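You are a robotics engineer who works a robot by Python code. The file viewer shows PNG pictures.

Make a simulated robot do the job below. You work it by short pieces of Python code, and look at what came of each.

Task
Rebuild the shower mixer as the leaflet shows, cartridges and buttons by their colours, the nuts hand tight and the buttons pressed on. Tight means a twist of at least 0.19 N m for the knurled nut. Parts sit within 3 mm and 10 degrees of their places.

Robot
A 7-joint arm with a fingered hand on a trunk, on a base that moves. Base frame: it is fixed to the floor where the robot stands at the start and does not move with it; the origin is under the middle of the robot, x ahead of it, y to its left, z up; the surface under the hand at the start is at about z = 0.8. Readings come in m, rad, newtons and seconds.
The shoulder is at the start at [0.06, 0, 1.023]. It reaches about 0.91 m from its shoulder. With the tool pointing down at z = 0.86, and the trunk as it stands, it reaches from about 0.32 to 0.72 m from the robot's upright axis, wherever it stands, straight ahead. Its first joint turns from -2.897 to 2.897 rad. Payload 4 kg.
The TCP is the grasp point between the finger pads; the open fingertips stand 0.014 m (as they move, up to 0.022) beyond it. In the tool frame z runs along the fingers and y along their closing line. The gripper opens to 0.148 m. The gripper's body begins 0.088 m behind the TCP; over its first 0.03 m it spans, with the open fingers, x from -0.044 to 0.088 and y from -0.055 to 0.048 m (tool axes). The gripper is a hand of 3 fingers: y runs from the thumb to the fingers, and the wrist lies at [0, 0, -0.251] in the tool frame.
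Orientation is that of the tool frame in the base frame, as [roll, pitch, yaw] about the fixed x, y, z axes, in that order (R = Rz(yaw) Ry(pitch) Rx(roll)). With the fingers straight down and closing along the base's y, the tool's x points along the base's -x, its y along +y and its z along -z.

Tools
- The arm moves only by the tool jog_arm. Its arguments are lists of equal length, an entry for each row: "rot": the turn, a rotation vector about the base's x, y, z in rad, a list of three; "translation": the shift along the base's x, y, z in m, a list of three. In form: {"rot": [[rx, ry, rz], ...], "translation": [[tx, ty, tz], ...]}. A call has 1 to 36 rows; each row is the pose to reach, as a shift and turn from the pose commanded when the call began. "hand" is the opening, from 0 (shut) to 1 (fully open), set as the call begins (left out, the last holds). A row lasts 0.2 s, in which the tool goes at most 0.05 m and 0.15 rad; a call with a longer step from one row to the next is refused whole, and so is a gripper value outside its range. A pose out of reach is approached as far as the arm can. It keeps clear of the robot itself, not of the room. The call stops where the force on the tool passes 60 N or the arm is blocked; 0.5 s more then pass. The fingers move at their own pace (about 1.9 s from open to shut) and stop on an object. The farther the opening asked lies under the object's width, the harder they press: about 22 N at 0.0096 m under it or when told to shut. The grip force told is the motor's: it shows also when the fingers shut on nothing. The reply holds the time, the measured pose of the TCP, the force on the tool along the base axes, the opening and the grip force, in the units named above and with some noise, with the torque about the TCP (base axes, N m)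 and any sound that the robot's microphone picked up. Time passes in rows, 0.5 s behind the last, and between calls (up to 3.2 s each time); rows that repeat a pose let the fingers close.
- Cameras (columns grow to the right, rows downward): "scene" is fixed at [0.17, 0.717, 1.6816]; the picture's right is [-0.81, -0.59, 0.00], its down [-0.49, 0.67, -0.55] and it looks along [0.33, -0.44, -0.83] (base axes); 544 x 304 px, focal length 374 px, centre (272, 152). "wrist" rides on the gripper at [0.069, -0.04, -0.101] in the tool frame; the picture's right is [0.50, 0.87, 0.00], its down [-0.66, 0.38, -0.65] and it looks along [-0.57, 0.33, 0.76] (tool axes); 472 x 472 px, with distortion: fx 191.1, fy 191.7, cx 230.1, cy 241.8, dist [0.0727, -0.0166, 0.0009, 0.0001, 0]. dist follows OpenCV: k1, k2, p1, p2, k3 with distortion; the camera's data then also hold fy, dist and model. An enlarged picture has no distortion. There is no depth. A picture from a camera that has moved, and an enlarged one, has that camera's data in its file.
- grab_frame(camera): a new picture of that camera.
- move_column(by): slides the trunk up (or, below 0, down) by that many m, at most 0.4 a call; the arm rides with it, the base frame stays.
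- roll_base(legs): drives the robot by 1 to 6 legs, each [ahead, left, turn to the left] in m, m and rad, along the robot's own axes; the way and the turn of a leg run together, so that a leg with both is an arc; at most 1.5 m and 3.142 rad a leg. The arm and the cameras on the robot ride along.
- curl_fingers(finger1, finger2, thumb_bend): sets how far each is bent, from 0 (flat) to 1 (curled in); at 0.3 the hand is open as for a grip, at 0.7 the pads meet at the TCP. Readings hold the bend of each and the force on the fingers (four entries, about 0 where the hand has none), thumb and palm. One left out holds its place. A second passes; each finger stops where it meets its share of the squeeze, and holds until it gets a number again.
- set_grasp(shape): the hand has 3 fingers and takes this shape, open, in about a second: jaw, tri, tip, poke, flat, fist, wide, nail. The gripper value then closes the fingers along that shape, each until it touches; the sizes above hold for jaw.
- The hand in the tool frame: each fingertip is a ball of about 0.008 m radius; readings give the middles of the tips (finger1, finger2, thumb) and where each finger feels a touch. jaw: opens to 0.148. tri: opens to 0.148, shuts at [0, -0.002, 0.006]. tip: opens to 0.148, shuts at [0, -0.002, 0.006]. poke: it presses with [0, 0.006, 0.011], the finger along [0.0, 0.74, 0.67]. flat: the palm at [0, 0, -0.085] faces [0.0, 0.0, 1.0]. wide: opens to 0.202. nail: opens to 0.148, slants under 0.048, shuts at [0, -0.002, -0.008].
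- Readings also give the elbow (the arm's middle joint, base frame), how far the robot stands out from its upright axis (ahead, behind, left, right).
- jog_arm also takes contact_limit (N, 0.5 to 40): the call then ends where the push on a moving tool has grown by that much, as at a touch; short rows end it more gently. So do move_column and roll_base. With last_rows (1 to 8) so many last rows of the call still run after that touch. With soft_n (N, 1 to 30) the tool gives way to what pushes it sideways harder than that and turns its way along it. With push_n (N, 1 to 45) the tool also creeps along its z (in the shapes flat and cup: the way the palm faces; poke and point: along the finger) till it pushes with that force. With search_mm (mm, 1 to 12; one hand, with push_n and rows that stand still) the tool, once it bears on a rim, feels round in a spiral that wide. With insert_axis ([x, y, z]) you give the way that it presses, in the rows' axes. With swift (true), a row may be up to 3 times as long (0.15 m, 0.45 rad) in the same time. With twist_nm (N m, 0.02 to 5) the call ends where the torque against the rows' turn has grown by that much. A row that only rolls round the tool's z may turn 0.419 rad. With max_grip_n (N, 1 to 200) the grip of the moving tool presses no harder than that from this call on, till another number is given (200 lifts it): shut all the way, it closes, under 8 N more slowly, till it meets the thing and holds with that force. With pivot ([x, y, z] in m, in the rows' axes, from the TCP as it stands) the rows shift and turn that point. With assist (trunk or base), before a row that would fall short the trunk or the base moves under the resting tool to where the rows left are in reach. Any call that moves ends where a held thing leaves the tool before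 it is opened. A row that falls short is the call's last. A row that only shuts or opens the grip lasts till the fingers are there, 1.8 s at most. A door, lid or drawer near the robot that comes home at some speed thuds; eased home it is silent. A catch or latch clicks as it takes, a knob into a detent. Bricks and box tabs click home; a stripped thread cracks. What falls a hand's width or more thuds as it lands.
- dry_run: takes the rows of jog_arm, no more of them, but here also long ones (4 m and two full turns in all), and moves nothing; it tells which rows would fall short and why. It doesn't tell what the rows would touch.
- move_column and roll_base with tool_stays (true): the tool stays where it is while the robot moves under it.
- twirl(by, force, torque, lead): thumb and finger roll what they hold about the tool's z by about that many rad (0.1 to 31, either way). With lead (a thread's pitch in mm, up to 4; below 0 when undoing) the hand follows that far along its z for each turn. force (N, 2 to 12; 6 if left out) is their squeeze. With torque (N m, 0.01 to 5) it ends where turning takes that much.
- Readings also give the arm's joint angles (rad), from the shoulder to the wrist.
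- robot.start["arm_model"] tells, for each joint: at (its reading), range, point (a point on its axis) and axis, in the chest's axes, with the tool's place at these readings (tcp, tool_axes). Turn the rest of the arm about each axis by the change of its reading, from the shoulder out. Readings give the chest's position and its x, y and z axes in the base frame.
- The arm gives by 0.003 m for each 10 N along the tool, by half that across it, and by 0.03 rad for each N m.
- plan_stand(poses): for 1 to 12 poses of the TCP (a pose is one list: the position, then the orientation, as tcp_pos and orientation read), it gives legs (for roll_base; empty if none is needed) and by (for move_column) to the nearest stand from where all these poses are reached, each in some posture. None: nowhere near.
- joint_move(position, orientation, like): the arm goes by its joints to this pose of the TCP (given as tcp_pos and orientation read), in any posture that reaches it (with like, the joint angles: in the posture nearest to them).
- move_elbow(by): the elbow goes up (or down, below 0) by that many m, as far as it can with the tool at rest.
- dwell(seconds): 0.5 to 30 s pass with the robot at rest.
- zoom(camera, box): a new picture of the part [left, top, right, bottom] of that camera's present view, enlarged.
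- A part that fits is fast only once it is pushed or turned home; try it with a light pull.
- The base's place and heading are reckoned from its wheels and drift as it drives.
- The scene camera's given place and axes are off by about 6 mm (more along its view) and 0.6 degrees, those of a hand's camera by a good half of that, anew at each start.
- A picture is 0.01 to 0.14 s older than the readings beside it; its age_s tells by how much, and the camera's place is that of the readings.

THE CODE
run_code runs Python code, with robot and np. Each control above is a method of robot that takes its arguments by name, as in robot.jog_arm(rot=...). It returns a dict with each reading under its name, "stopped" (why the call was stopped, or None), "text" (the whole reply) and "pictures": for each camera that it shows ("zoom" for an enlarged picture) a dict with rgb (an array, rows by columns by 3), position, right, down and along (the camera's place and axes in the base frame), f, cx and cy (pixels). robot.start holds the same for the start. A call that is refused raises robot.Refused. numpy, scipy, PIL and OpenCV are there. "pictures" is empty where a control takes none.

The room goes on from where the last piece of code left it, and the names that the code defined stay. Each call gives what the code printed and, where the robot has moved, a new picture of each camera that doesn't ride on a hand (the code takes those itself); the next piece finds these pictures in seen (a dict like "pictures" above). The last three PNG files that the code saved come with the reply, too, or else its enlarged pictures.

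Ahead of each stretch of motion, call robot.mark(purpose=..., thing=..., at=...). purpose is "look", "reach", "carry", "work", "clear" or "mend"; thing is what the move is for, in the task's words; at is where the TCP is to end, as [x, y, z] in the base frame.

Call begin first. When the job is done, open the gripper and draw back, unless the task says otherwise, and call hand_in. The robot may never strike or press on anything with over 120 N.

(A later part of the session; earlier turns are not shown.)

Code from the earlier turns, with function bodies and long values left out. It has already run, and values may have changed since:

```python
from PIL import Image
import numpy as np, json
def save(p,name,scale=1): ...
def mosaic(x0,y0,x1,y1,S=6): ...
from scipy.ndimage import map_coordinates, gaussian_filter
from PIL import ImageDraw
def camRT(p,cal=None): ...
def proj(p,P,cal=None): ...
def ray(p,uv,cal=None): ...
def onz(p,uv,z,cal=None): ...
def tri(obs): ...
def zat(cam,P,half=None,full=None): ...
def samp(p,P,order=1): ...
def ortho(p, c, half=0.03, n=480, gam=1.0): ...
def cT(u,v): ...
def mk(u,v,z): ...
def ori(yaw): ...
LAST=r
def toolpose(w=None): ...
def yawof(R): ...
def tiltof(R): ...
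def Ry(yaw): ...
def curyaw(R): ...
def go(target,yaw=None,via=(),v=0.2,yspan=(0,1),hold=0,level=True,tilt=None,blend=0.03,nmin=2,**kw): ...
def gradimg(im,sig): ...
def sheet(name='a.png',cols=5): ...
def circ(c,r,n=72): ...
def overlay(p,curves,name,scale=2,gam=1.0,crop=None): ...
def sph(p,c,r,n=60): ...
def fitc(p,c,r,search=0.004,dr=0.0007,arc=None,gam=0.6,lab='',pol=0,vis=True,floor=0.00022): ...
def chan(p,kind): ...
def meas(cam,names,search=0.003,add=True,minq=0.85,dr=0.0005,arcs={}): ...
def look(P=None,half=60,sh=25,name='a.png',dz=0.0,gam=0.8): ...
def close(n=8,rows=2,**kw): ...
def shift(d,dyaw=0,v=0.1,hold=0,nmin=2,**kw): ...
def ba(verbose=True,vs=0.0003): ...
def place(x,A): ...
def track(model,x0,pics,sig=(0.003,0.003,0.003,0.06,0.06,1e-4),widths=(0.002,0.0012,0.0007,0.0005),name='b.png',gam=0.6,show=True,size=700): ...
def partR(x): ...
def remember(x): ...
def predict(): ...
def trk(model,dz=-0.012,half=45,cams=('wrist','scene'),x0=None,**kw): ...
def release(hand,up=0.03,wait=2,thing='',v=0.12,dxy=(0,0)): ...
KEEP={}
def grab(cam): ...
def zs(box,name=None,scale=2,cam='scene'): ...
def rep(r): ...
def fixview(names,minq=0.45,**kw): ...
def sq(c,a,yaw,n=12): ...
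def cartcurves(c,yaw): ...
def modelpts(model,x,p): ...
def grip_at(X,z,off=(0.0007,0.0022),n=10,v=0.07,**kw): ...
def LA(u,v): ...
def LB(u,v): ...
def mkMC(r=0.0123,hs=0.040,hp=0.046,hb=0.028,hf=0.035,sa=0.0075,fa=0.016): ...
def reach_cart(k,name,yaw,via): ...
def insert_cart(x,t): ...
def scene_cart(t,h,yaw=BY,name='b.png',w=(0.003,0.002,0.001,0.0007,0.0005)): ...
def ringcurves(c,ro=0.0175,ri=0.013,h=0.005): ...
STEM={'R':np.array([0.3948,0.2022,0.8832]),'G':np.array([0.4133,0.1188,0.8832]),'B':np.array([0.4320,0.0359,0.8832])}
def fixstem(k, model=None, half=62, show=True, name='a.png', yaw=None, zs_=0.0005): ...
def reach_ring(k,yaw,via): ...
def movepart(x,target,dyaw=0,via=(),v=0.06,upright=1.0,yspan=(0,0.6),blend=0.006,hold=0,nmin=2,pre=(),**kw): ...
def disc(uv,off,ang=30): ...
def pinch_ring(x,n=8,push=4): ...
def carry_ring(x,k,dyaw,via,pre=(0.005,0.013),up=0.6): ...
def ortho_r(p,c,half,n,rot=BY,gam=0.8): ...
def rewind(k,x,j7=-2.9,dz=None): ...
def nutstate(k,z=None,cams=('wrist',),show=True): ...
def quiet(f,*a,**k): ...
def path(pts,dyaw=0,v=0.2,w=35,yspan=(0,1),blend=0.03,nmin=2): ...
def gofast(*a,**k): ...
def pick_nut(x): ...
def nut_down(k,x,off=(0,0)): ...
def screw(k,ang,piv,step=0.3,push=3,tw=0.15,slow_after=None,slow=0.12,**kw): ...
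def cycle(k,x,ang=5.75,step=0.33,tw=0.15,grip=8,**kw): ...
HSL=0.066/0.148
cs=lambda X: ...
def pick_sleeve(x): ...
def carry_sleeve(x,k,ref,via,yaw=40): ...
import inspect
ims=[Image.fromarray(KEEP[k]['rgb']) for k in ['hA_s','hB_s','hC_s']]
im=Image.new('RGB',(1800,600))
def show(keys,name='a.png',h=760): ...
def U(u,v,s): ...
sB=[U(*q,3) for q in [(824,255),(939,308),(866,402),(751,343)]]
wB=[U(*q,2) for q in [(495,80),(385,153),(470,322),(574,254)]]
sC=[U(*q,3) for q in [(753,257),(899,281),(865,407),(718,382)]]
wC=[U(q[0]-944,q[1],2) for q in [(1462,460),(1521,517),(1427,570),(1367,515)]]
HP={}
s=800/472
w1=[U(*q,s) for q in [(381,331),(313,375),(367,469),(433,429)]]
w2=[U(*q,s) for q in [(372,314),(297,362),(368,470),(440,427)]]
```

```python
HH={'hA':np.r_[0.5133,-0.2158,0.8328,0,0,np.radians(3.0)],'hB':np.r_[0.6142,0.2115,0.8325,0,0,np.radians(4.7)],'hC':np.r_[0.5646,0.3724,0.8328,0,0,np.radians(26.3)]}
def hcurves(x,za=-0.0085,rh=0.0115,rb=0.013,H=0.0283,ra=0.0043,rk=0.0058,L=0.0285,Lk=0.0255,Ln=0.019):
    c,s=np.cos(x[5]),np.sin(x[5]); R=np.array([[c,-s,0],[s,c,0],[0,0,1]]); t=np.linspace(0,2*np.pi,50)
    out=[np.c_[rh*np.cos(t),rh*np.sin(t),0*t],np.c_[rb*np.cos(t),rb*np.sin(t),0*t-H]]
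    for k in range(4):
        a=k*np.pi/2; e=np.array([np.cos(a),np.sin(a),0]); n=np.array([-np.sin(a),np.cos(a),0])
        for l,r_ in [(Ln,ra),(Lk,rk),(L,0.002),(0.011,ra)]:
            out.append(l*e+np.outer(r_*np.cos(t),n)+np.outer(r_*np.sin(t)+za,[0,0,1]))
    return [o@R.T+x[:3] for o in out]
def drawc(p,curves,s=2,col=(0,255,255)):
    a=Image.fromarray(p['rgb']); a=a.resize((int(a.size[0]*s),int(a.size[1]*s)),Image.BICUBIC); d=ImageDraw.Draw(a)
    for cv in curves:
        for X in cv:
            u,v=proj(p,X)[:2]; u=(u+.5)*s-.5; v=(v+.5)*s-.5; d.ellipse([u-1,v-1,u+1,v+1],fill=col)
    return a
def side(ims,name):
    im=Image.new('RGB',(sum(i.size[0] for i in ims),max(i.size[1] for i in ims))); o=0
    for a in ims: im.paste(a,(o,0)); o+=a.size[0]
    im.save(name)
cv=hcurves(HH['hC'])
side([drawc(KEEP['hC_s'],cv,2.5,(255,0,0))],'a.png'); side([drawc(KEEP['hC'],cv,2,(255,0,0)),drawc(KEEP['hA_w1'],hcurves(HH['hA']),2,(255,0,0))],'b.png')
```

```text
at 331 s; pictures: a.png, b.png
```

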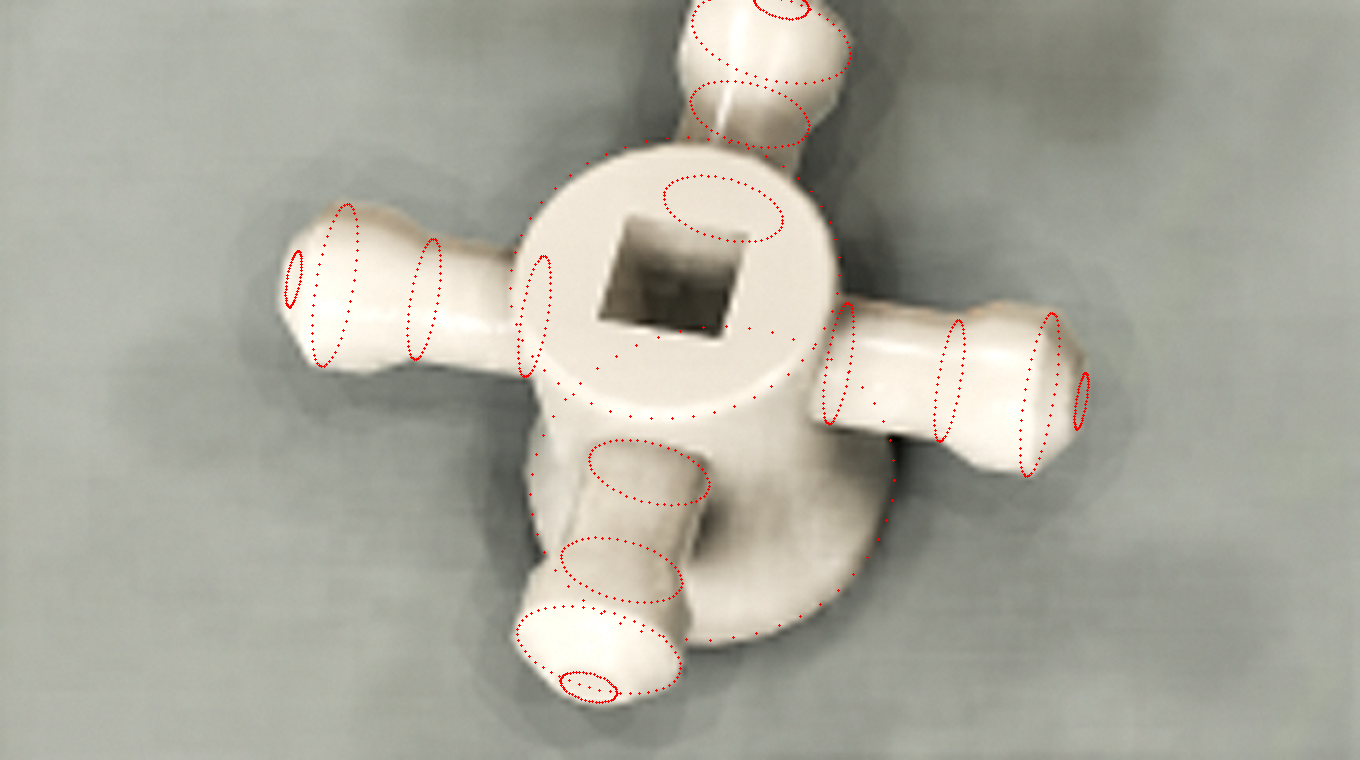

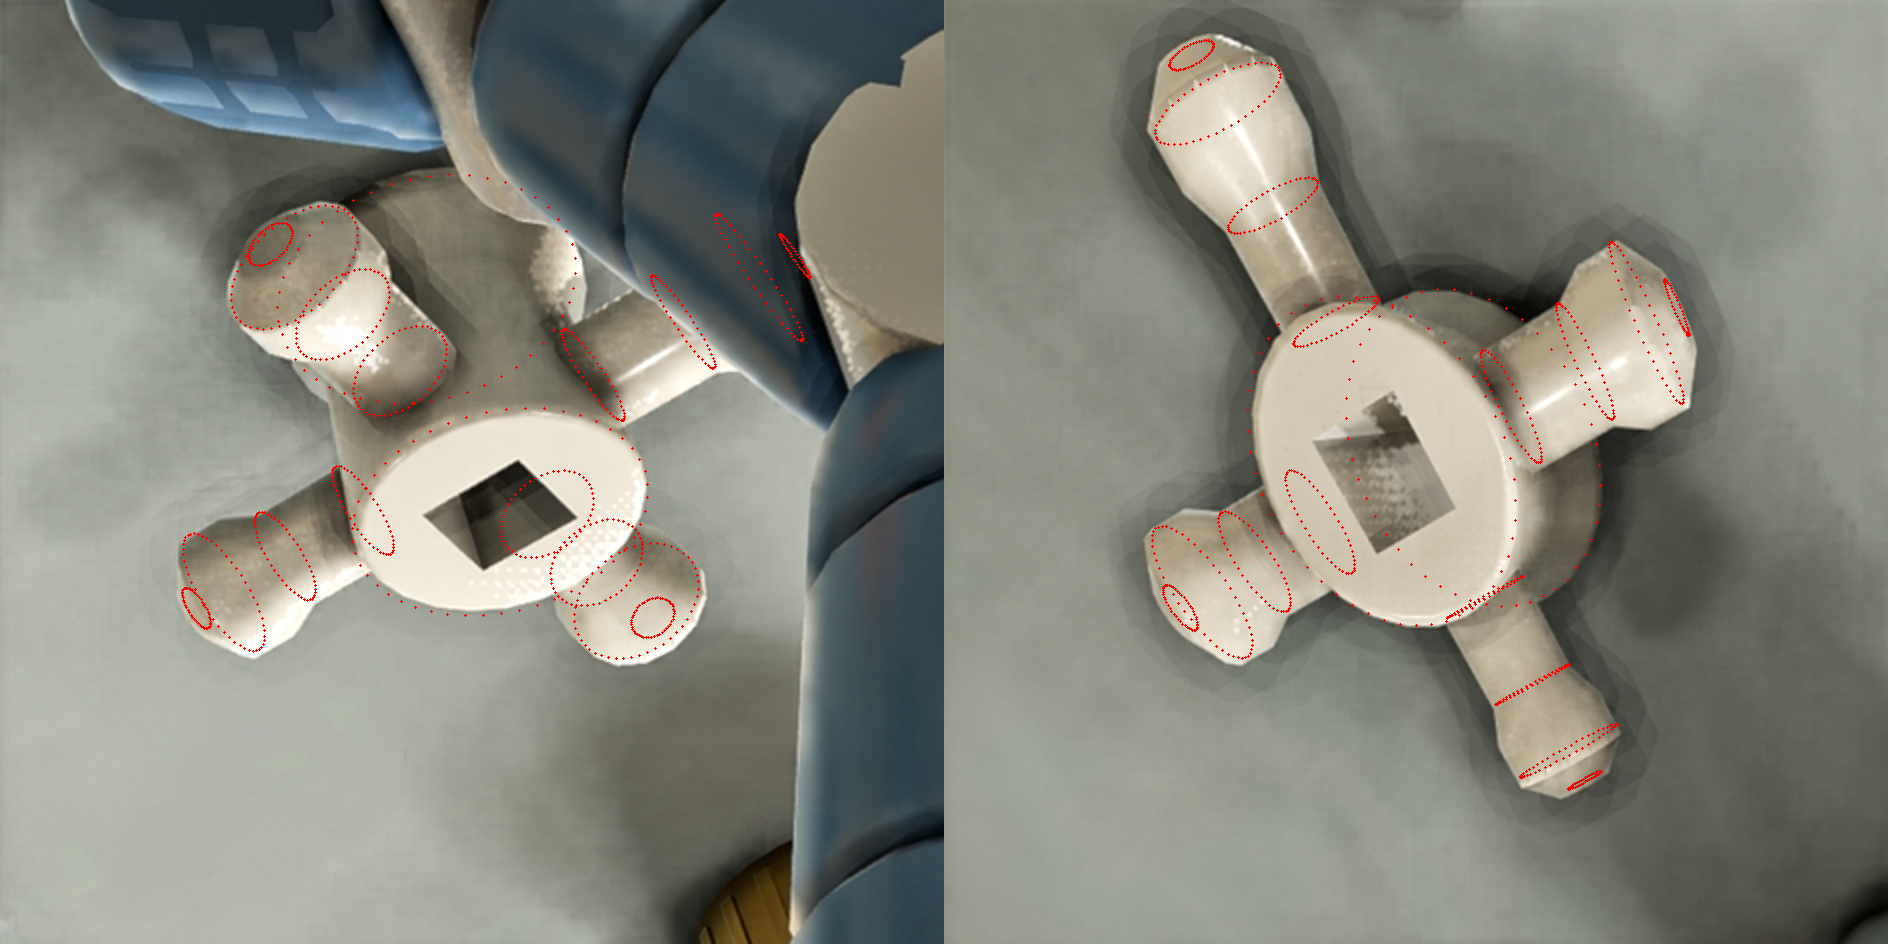

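```python
if 'modelpts0' not in globals(): modelpts0=modelpts
def hub_hides(c,P):
    t=np.linspace(0.002,0.06,60); d=(c-P)/np.linalg.norm(c-P); Q=P+np.outer(t,d)
    return np.any((np.hypot(Q[:,0],Q[:,1])<0.0118)&(Q[:,2]<0.0005)&(Q[:,2]>-0.028))
def modelpts(model,x,p):
    out=[]; R=partR(x); R=R.as_matrix() if hasattr(R,'as_matrix') else R
    c=R.T@(np.array(p['position'])-x[:3])
    for m in model:
        if m[0]=='a':
            _,a,l0,l1,r_,za=m; e=np.array([np.cos(a),np.sin(a),0]); o=np.array([0,0,za])
            d=c-o; d=d-e*(d@e); D=np.linalg.norm(d); d/=D; n=np.cross(e,d); ca=r_/D; sa=np.sqrt(1-ca*ca)
            for s in (1,-1):
                w=o+r_*(ca*d+s*sa*n); p0=w+l0*e; p1=w+l1*e
                if not hub_hides(c,p0) and not hub_hides(c,p1): out.append(('l',tuple(p0),tuple(p1)))
        else: out.append(m)
    return modelpts0(out,x,p)
def mkMH(za=-0.0085,ra=0.0046,rk=0.0061,rt=0.0108,rb=0.0131,H=0.0283):
    h=0.00434; cs=[(h,h,0),(-h,h,0),(-h,-h,0),(h,-h,0)]
    M=[('l',cs[i],cs[(i+1)%4]) for i in range(4)]+[('c',0.0112,-0.0005,'far'),('c',rb,-H,(145,215))]
    for k in range(4): M+=[('a',k*np.pi/2,0.013,0.018,ra,za),('a',k*np.pi/2,0.0228,0.0255,rk,za)]
    return M
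MH=mkMH()
xx=track(MH,HH['hC'],[KEEP['hC'],KEEP['hC_s']],sig=(0.002,0.002,0.002,0.03,0.03,0.1),widths=(0.001,0.0007,0.0005),name='a.png')
xx=track(MH,HH['hA'],[KEEP['hA_w1'],KEEP['hA_w2']],sig=(0.002,0.002,0.002,0.03,0.03,0.1),widths=(0.001,0.0007,0.0005),name='b.png')
o=ortho(KEEP['wA'],[0.5133,-0.2158,0.81],half=0.1,n=800)
print(type(o))
(Image.fromarray(o) if isinstance(o,np.ndarray) else o).save('c.png')
```

```text
pose [564.51 372.41 832.98] rot [ 0.34  0.13 26.55] sd [0.04 0.04 0.04] [0.29 0.21 0.12] inl 219 / 270
pose [ 513.81 -215.7   831.83] rot [0.   0.1  2.82] sd [0.14 0.04 0.31] [0.24 0.34 0.07] inl 157 / 223
<class 'numpy.ndarray'>
at 331 s; pictures: a.png, b.png, c.png
```

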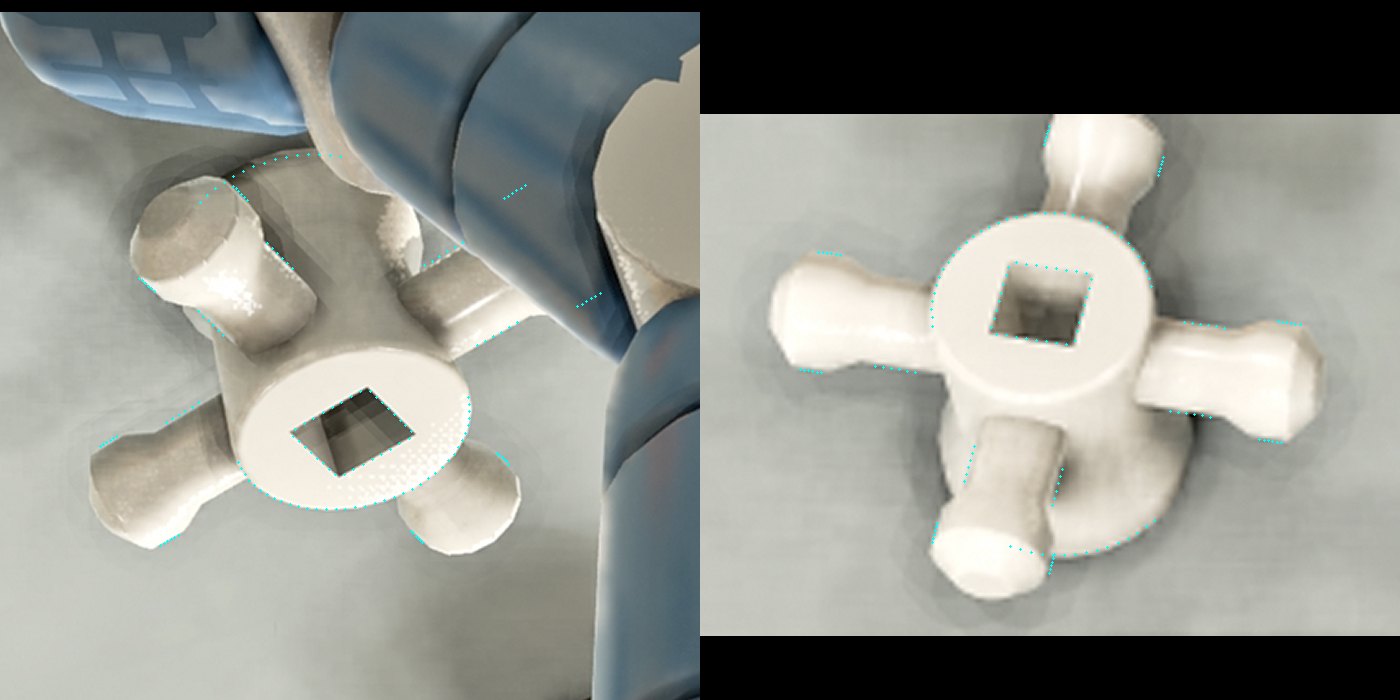

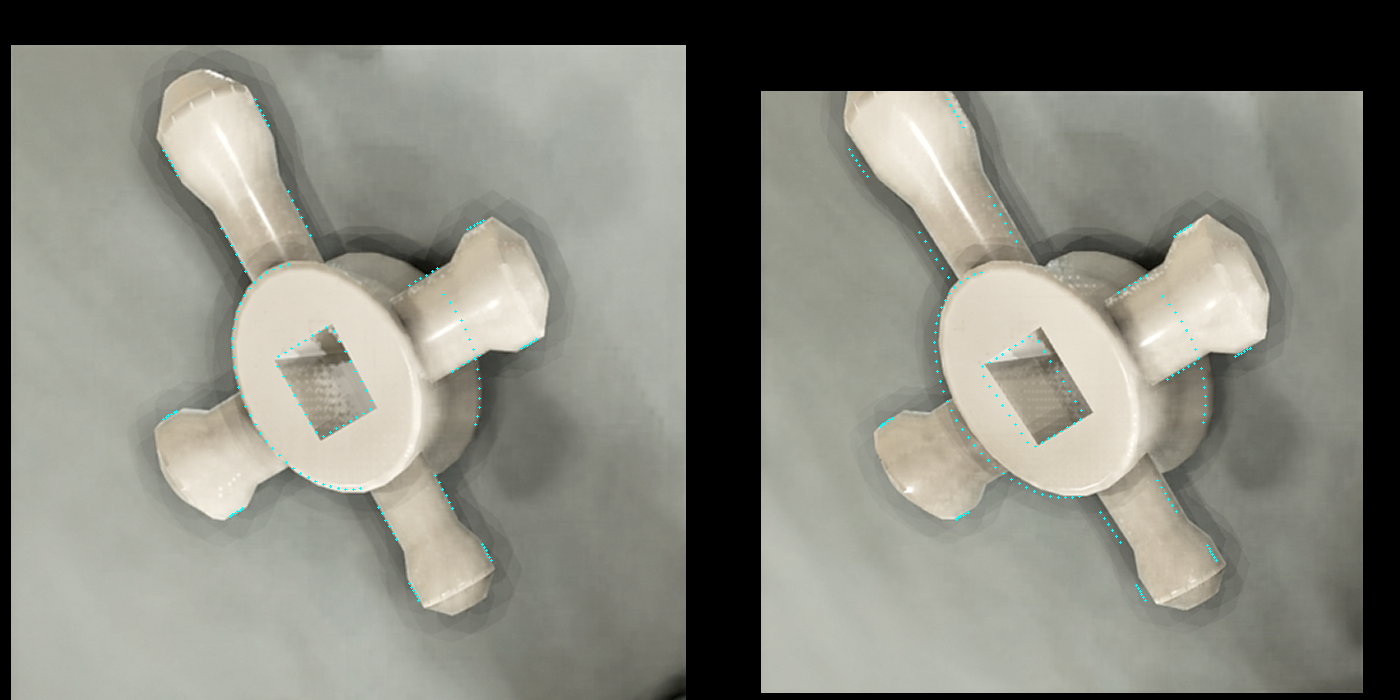

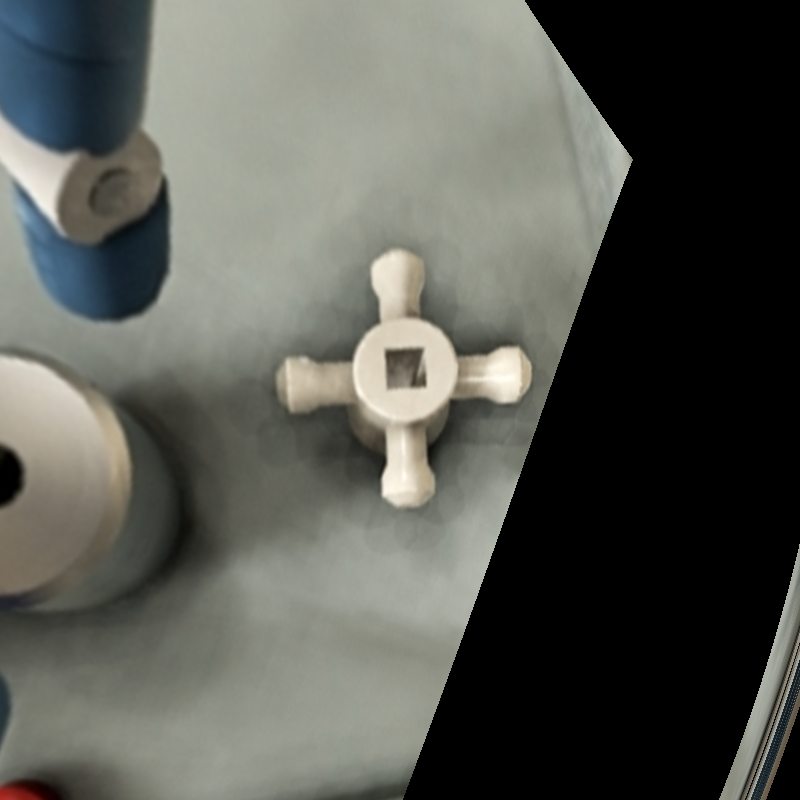

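```python
release(HSL,up=0.066,thing='chrome sleeve')
DH=0.0037
def hgrip_xy(x):
    a=x[5]; return x[:2]+DH*np.array([np.sin(a),-np.cos(a)])
x=HH['hC'].copy(); g=hgrip_xy(x)
robot.mark(purpose='reach',thing='first cross handle',at=[g[0],g[1],0.832])
go([g[0],g[1],0.866],yaw=np.degrees(x[5]),via=[[0.51,0.23,0.958]],hand=HSL,hold=1)
x=trk(MH,dz=-0.01,half=60,x0=x,cams=('wrist','scene'),sig=(0.002,0.002,0.001,0.003,0.003,0.05))
look(x[:3],half=90,sh=35)
```

```text
t 333.1 P [432.5  35.5 957.8] yaw 39.89 tilt [-0.01  0.01] F [0.2, 0.0, 0.1] T [0.03, 0.0, -0.02] gap 0.0663 ff 0.0 [0.0, 0.1, 0.0, 0.0, 0.0, 0.0] j7 -2.154  
    joints allow a turn about the tool's z of: [5.061, -0.873]
t 335.7 P [565.2 370.4 867.8] yaw 26.16 tilt [ 0.11 -0.1 ] F [1.1, -0.4, 0.5] T [-0.02, -0.04, 0.0] gap 0.0664 ff 0.0 [0.1, 0.0, 0.0, 0.0, 0.0, 0.0] j7 -1.166  
    joints allow a turn about the tool's z of: [4.712, -2.094]
pred [564.6 372.4 832.8] [ 0.   0.  26.3]
pose [566.45 372.47 831.86] rot [ 2.000e-02 -3.000e-02  2.633e+01] sd [0.06 0.05 0.11] [0.14 0.15 0.11] inl 165 / 206
in tool [-2.03  1.39 35.91]
at 336 s; pictures: scene, b.png, a.png
```

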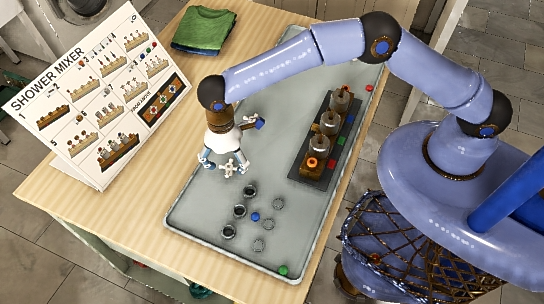

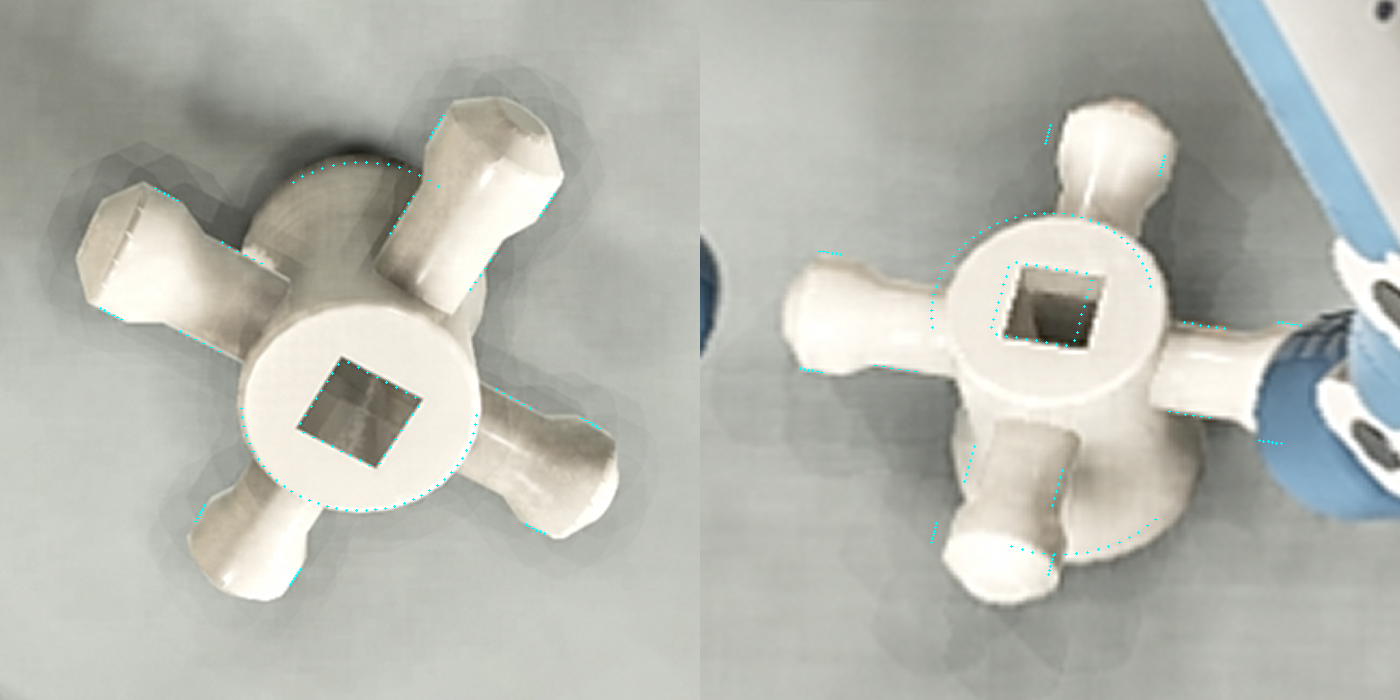

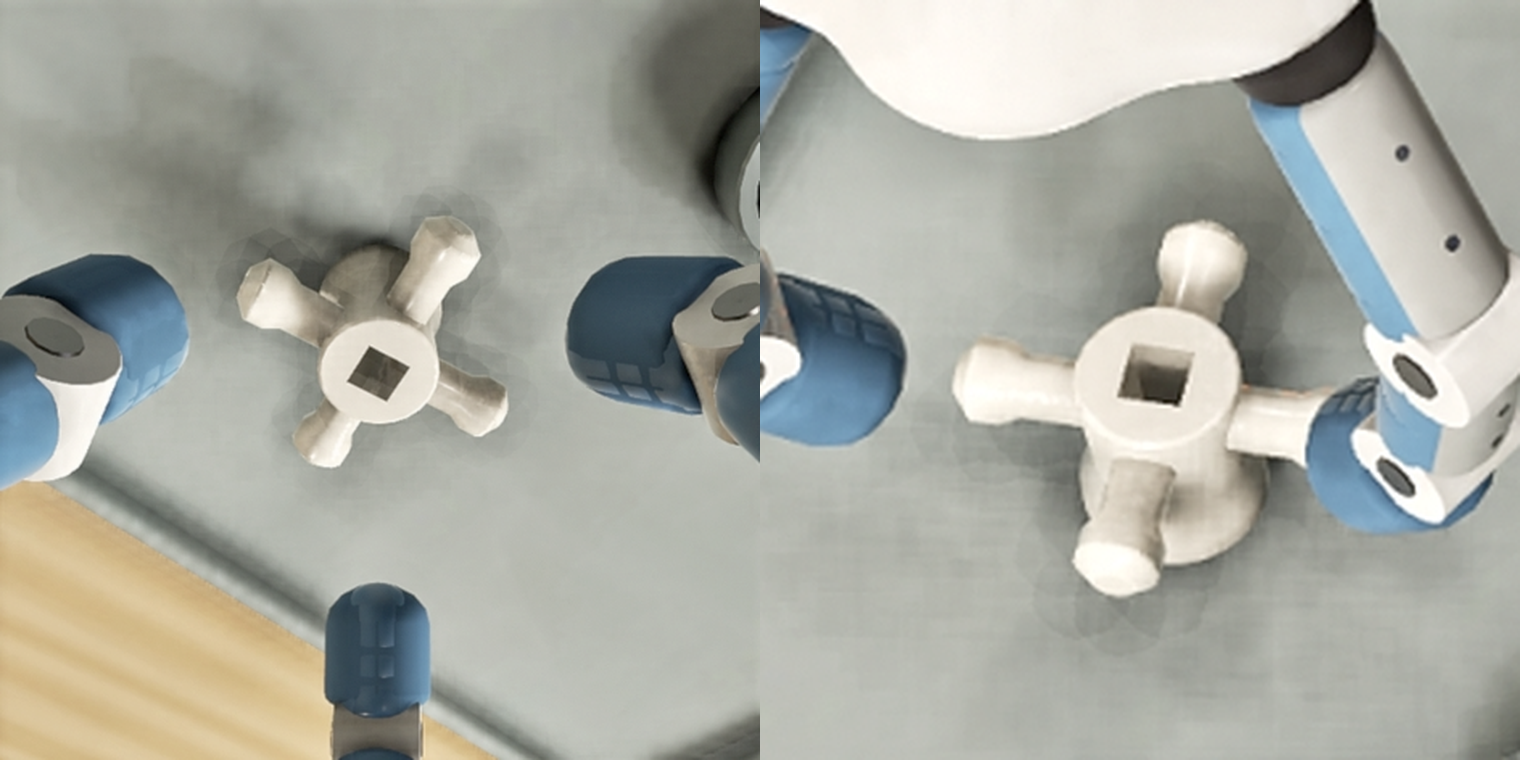

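```python
x=trk(MH,dz=-0.01,half=60,x0=x,cams=('wrist',),sig=(0.002,0.002,0.001,0.003,0.003,0.05),show=False)
g=hgrip_xy(x)
go([g[0],g[1],x[2]-0.0085+0.0072],yaw=np.degrees(x[5]),v=0.08,hold=1)
x=trk(MH,dz=-0.01,half=80,x0=x,cams=('wrist',),sig=(0.002,0.002,0.002,0.003,0.003,0.05))
look(x[:3]-[0,0,0.008],half=100,sh=30)
```

```text
pred [566.45 372.47 831.86] [ 2.000e-02 -3.000e-02  2.633e+01]
pose [566.28 372.21 832.44] rot [ 0.09 -0.07 26.26] sd [0.15 0.2  0.42] [0.15 0.17 0.13] inl 119 / 143
in tool [-1.77  1.23 35.33]
t 336.7 P [569.6 369.7 829.9] yaw 26.24 tilt [ 0.02 -0.08] F [-1.0, 0.7, 0.3] T [-0.01, -0.05, -0.02] gap 0.0664 ff 0.0 [0.0, 0.0, 0.0, 0.1, 0.0, 0.1] j7 -1.166  
    joints allow a turn about the tool's z of: [4.712, -2.094]
pred [566.28 372.21 832.44] [ 0.09 -0.07 26.26]
pose [565.32 372.36 832.3 ] rot [ 0.19 -0.11 26.35] sd [0.17 0.24 0.36] [0.15 0.17 0.13] inl 126 / 144
in tool [ 2.66  4.3  -2.38]
at 337 s; pictures: scene, b.png, a.png
```

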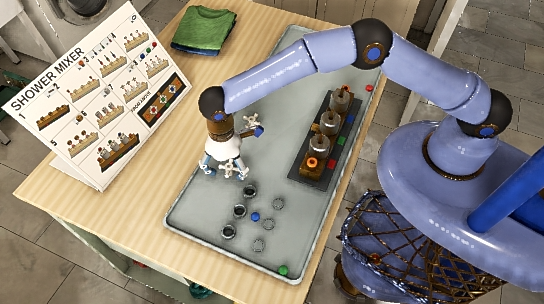

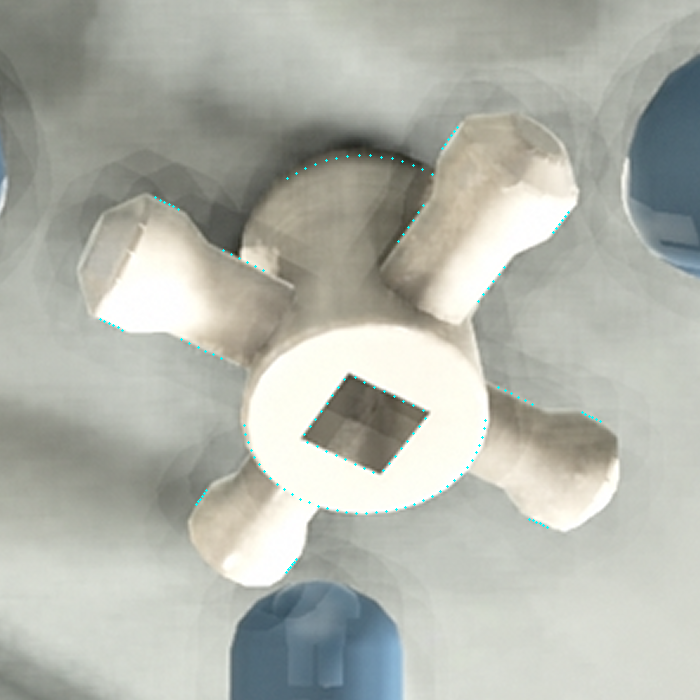

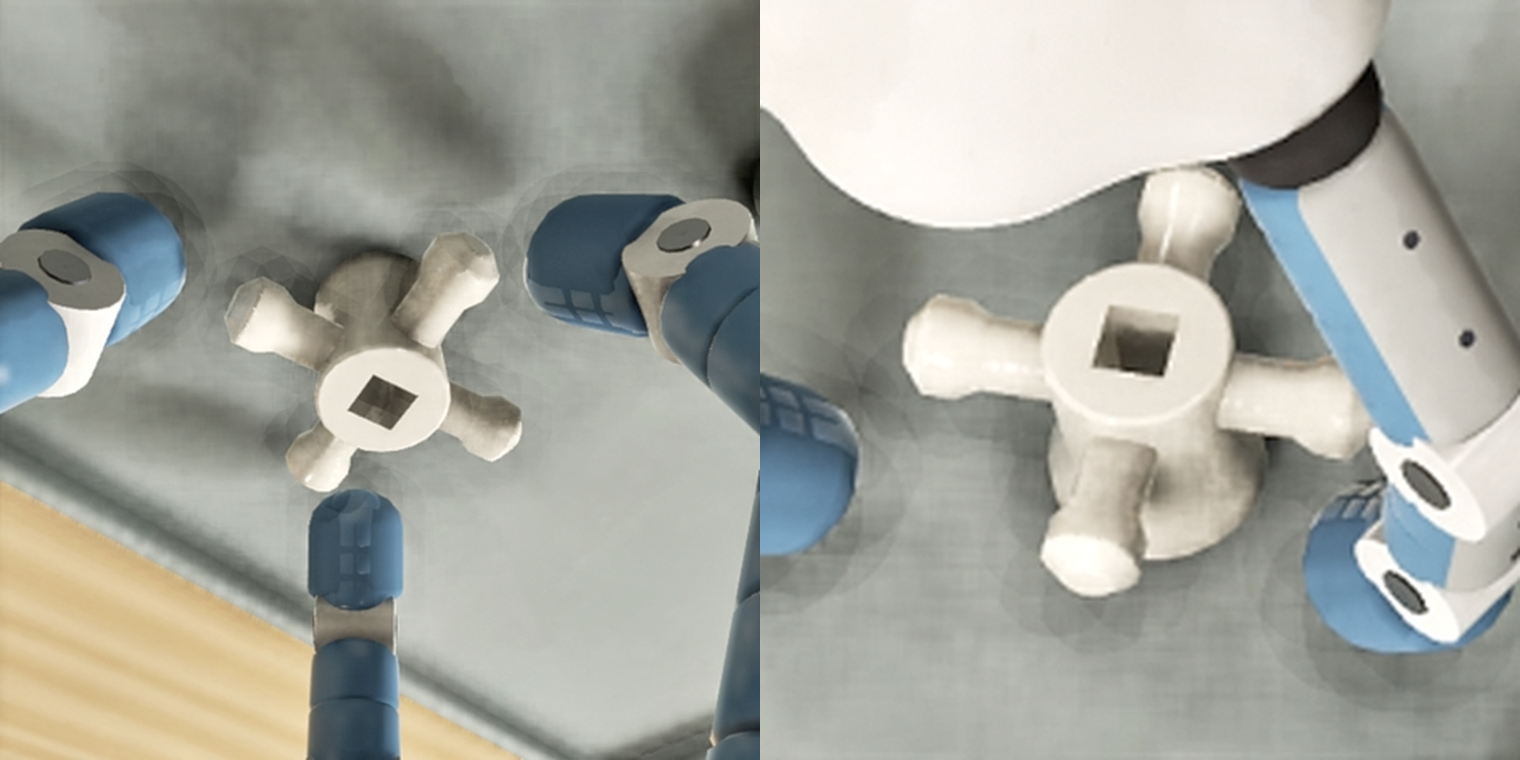

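```python
def intool(x):
    P,R=toolpose()[:2]; R=R.as_matrix() if hasattr(R,'as_matrix') else R
    return R.T@(x[:3]-P),R
q,R_=intool(x); print(q*1000)
d=R_@np.r_[q[0]-0.0007,q[1]-0.0035,0]
shift(d,v=0.03,nmin=1)
close(8,2)
print(LAST['fingertips'] if 'fingertips' in LAST else LAST.keys())
x=trk(MH,dz=-0.01,half=80,x0=x,cams=('wrist',),sig=(0.002,0.002,0.002,0.03,0.03,0.05))
look(x[:3]-[0,0,0.008],half=100,sh=30)
```

```text
[ 2.66056379  4.29715371 -2.38244237]
t 337.2 P [568.4 369.1 829.1] yaw 26.21 tilt [ 0.26 -0.13] F [0.2, -0.3, 0.2] T [-0.04, 0.0, -0.01] gap 0.0664 ff 0.0 [0.1, 0.0, 0.0, 0.0, 0.0, 0.1] j7 -1.162  
    joints allow a turn about the tool's z of: [4.712, -2.094]
t 338.7 P [568.6 369.2 829.1] yaw 26.23 tilt [ 0.25 -0.12] F [0.7, 0.3, -1.3] T [-0.02, 0.0, -0.02] gap 0.0453 ff 8.4 [2.5, 5.4, 0.0, 0.0, 6.5, 0.0] j7 -1.162  
    mean force: [0.17, 0.05, -0.2]
    touch: [[0.0172, 0.0108, 0.0032], [-0.0219, 0.011, 0.0036], [0.0, -0.024, 0.0052]]
    joints allow a turn about the tool's z of: [4.712, -2.094]
[[0.021, 0.0137, 0.0038], [-0.0236, 0.0157, 0.0049], [0.0004, -0.0297, 0.0047]]
pred [565.32 372.36 832.3 ] [ 0.19 -0.11 26.35]
pose [563.93 371.83 833.42] rot [ 3.28  0.77 29.72] sd [0.17 0.25 0.38] [0.34 0.54 0.22] inl 115 / 136
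in tool [ 3.04  4.43 -4.38]
at 339 s; pictures: scene, b.png, a.png
```

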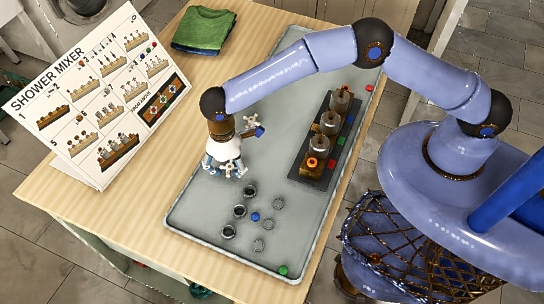

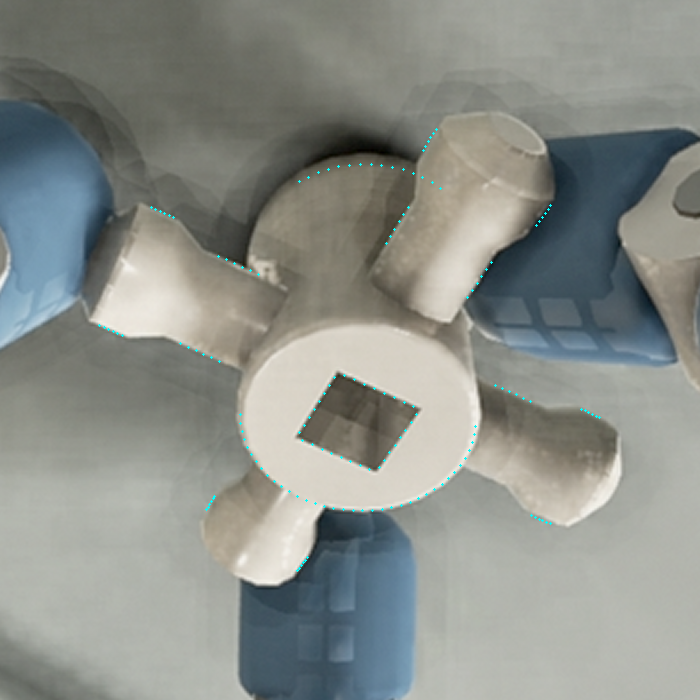

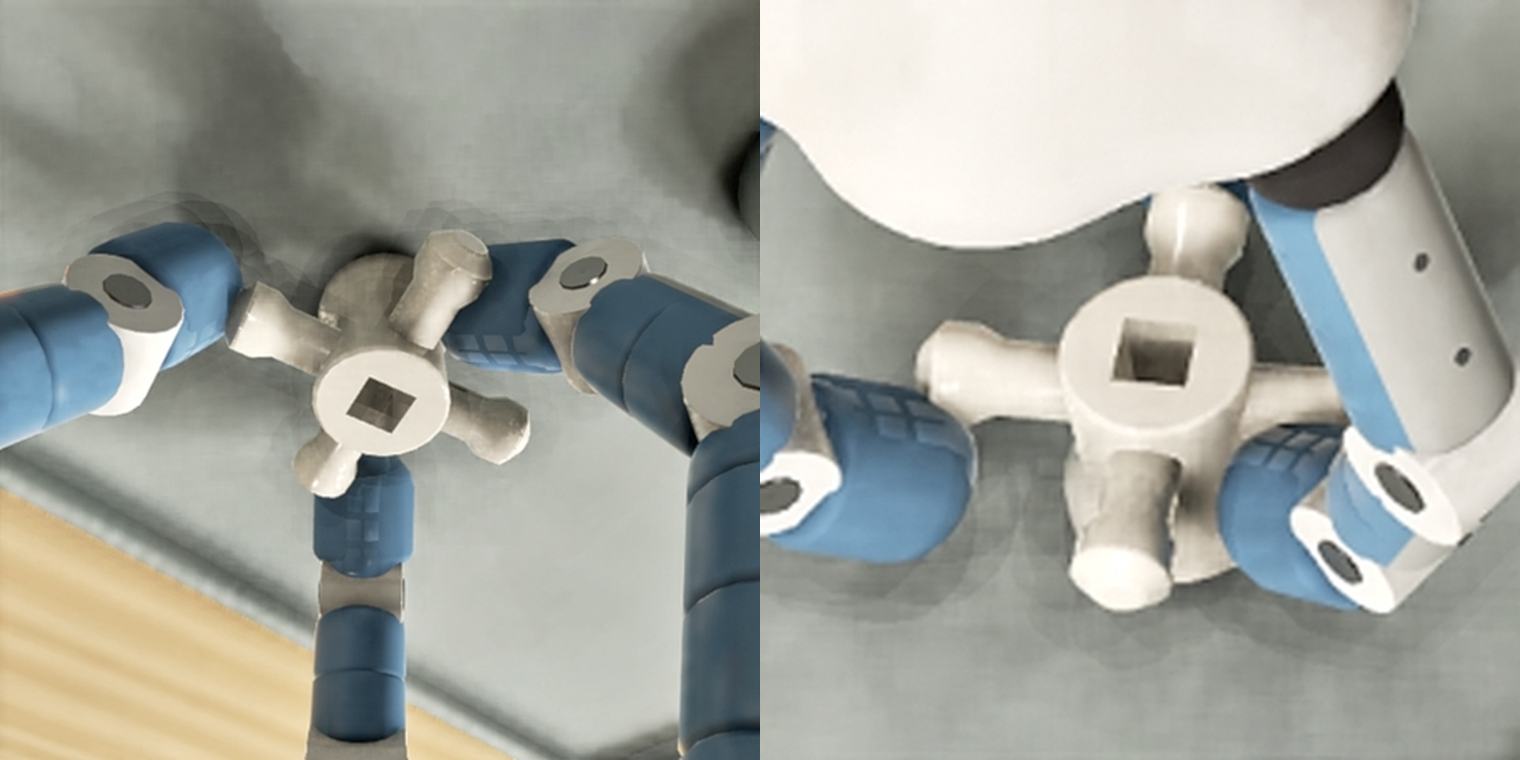

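```python
xa=trk(MH,dz=-0.01,half=80,x0=x,cams=('wrist',),sig=(0.002,0.002,0.002,0.06,0.06,0.05),widths=(0.002,0.0015,0.001,0.0007,0.0005),name='a.png')
xb=trk(MH,dz=-0.01,half=80,x0=x+[-0.001,0,0,0,0,0],cams=('scene',),sig=(0.002,0.002,0.001,0.06,0.06,0.05),widths=(0.002,0.0015,0.001,0.0007,0.0005),name='b.png')
```

```text
pred [563.93 371.83 833.42] [ 3.28  0.77 29.72]
pose [563.43 370.97 834.64] rot [ 2.93  1.96 30.51] sd [0.18 0.27 0.38] [0.32 0.48 0.23] inl 112 / 133
in tool [ 3.87  3.87 -5.6 ]
pred [562.93 371.83 833.42] [ 3.28  0.77 29.72]
pose [562.67 371.24 833.51] rot [ 3.73  1.99 30.32] sd [0.45 0.4  0.94] [0.97 0.56 0.29] inl 113 / 116
in tool [ 4.44  4.45 -4.48]
at 339 s; pictures: a.png, b.png
```

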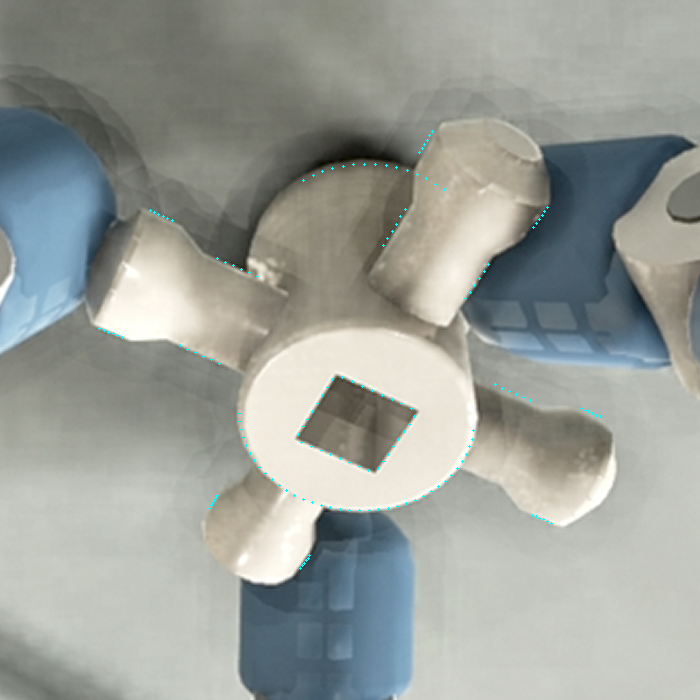

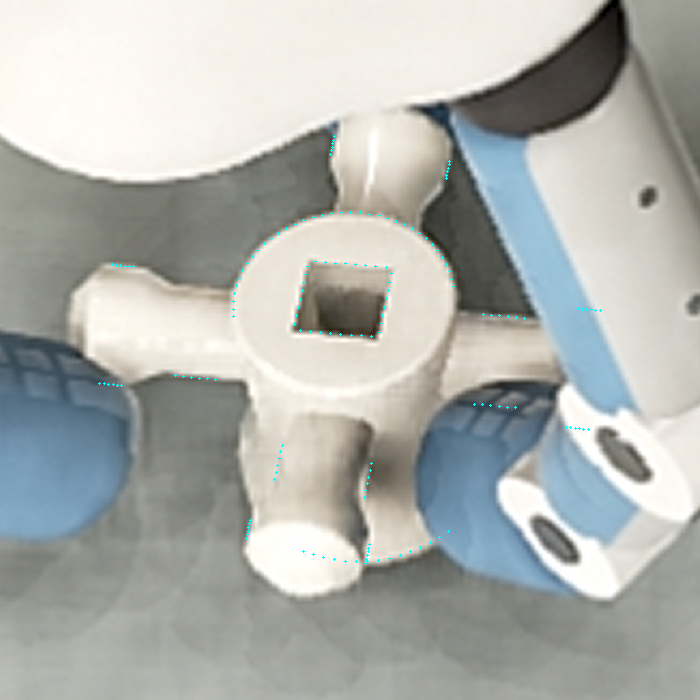

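```python
x=xa.copy(); x[3:5]=np.radians([3.2,1.9])
remember(x)
robot.mark(purpose='carry',thing='first cross handle to the red stem',at=[STEM['R'][0],STEM['R'][1],0.918])
movepart(x,x[:3]+[-0.003,-0.003,0.022],via=[x[:3]+[0,0,0.008]],v=0.05,upright=1.0,yspan=(0.3,1),hold=1)
print(LAST['fingertips'])
x=trk(MH,dz=-0.01,half=80,cams=('wrist',),sig=(0.002,0.002,0.002,0.06,0.06,0.05),widths=(0.002,0.0015,0.001,0.0007,0.0005),name='a.png')
xb=trk(MH,dz=-0.01,half=80,x0=x+[-0.001,0,0,0,0,0],cams=('scene',),sig=(0.002,0.002,0.001,0.06,0.06,0.05),widths=(0.002,0.0015,0.001,0.0007,0.0005),name='b.png')
```

```text
t 339.8 P [564.2 364.7 851.4] yaw 26.38 tilt [ 1.91 -2.9 ] F [-0.1, -0.4, -1.5] T [0.03, 0.0, 0.04] gap 0.0449 ff 7.6 [2.4, 6.8, 0.0, 0.1, 8.1, 0.1] j7 -1.133  
    touch: [[0.0219, 0.01, 0.0023], [-0.022, 0.0098, 0.0024], [0.0013, -0.025, 0.0051]]
    joints allow a turn about the tool's z of: [4.712, -2.094]
[[0.021, 0.0137, 0.0038], [-0.0248, 0.0153, 0.0049], [0.0005, -0.0292, 0.0057]]
pred [558.84 366.69 856.72] [ 0.41  0.25 30.66]
pose [559.73 367.64 855.07] rot [ 1.15 -1.71 28.19] sd [0.18 0.23 0.36] [0.35 0.48 0.22] inl 115 / 143
in tool [ 2.66  4.43 -3.97]
pred [558.73 367.64 855.07] [ 1.15 -1.71 28.19]
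pose [560.36 368.17 855.22] rot [ 1.37  0.31 27.48] sd [0.45 0.41 0.93] [0.93 0.6  0.37] inl 94 / 105
in tool [ 1.86  4.62 -4.13]
at 340 s; pictures: scene, a.png, b.png
```

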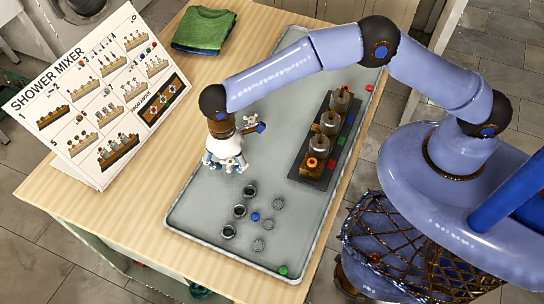

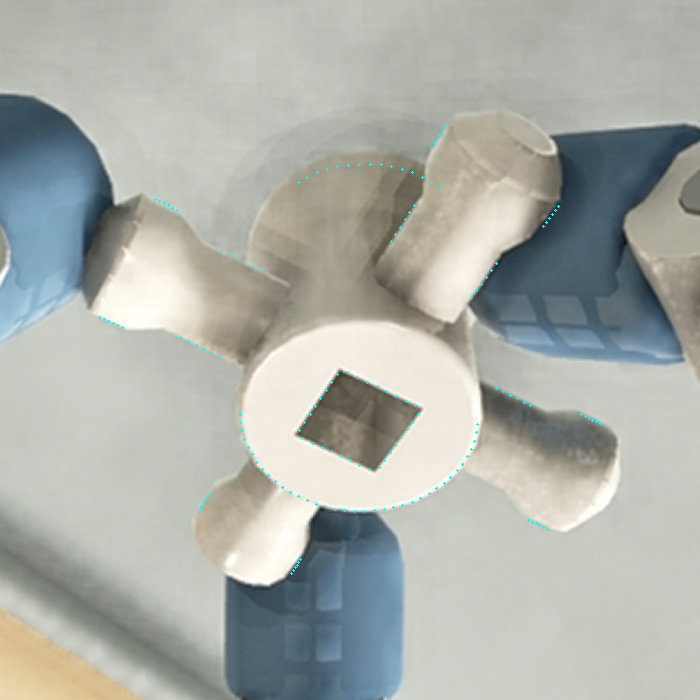

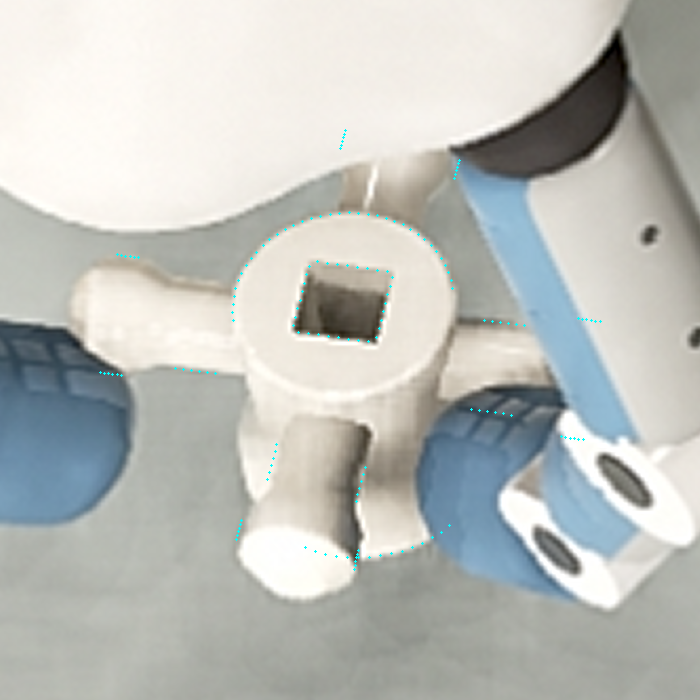

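```python
pw=zat('wrist',x[:3]-[0,0,0.01],62); ps_=zat('scene',x[:3]-[0,0,0.01],20)
ims=[]
for p in (pw,ps_):
    a=p['rgb'].astype(float); s_=a.sum(2)+30
    c=gaussian_filter((a[...,0]-a[...,1])/s_,0.8)
    ims.append(Image.fromarray(np.clip(128+c*6000,0,255).astype(np.uint8)).convert('RGB').resize((int(a.shape[1]*1.8),int(a.shape[0]*1.8)),Image.BICUBIC))
side(ims,'a.png')
side([drawc(pw,[],2)],'b.png')
```

```text
at 340 s; pictures: a.png, b.png
```

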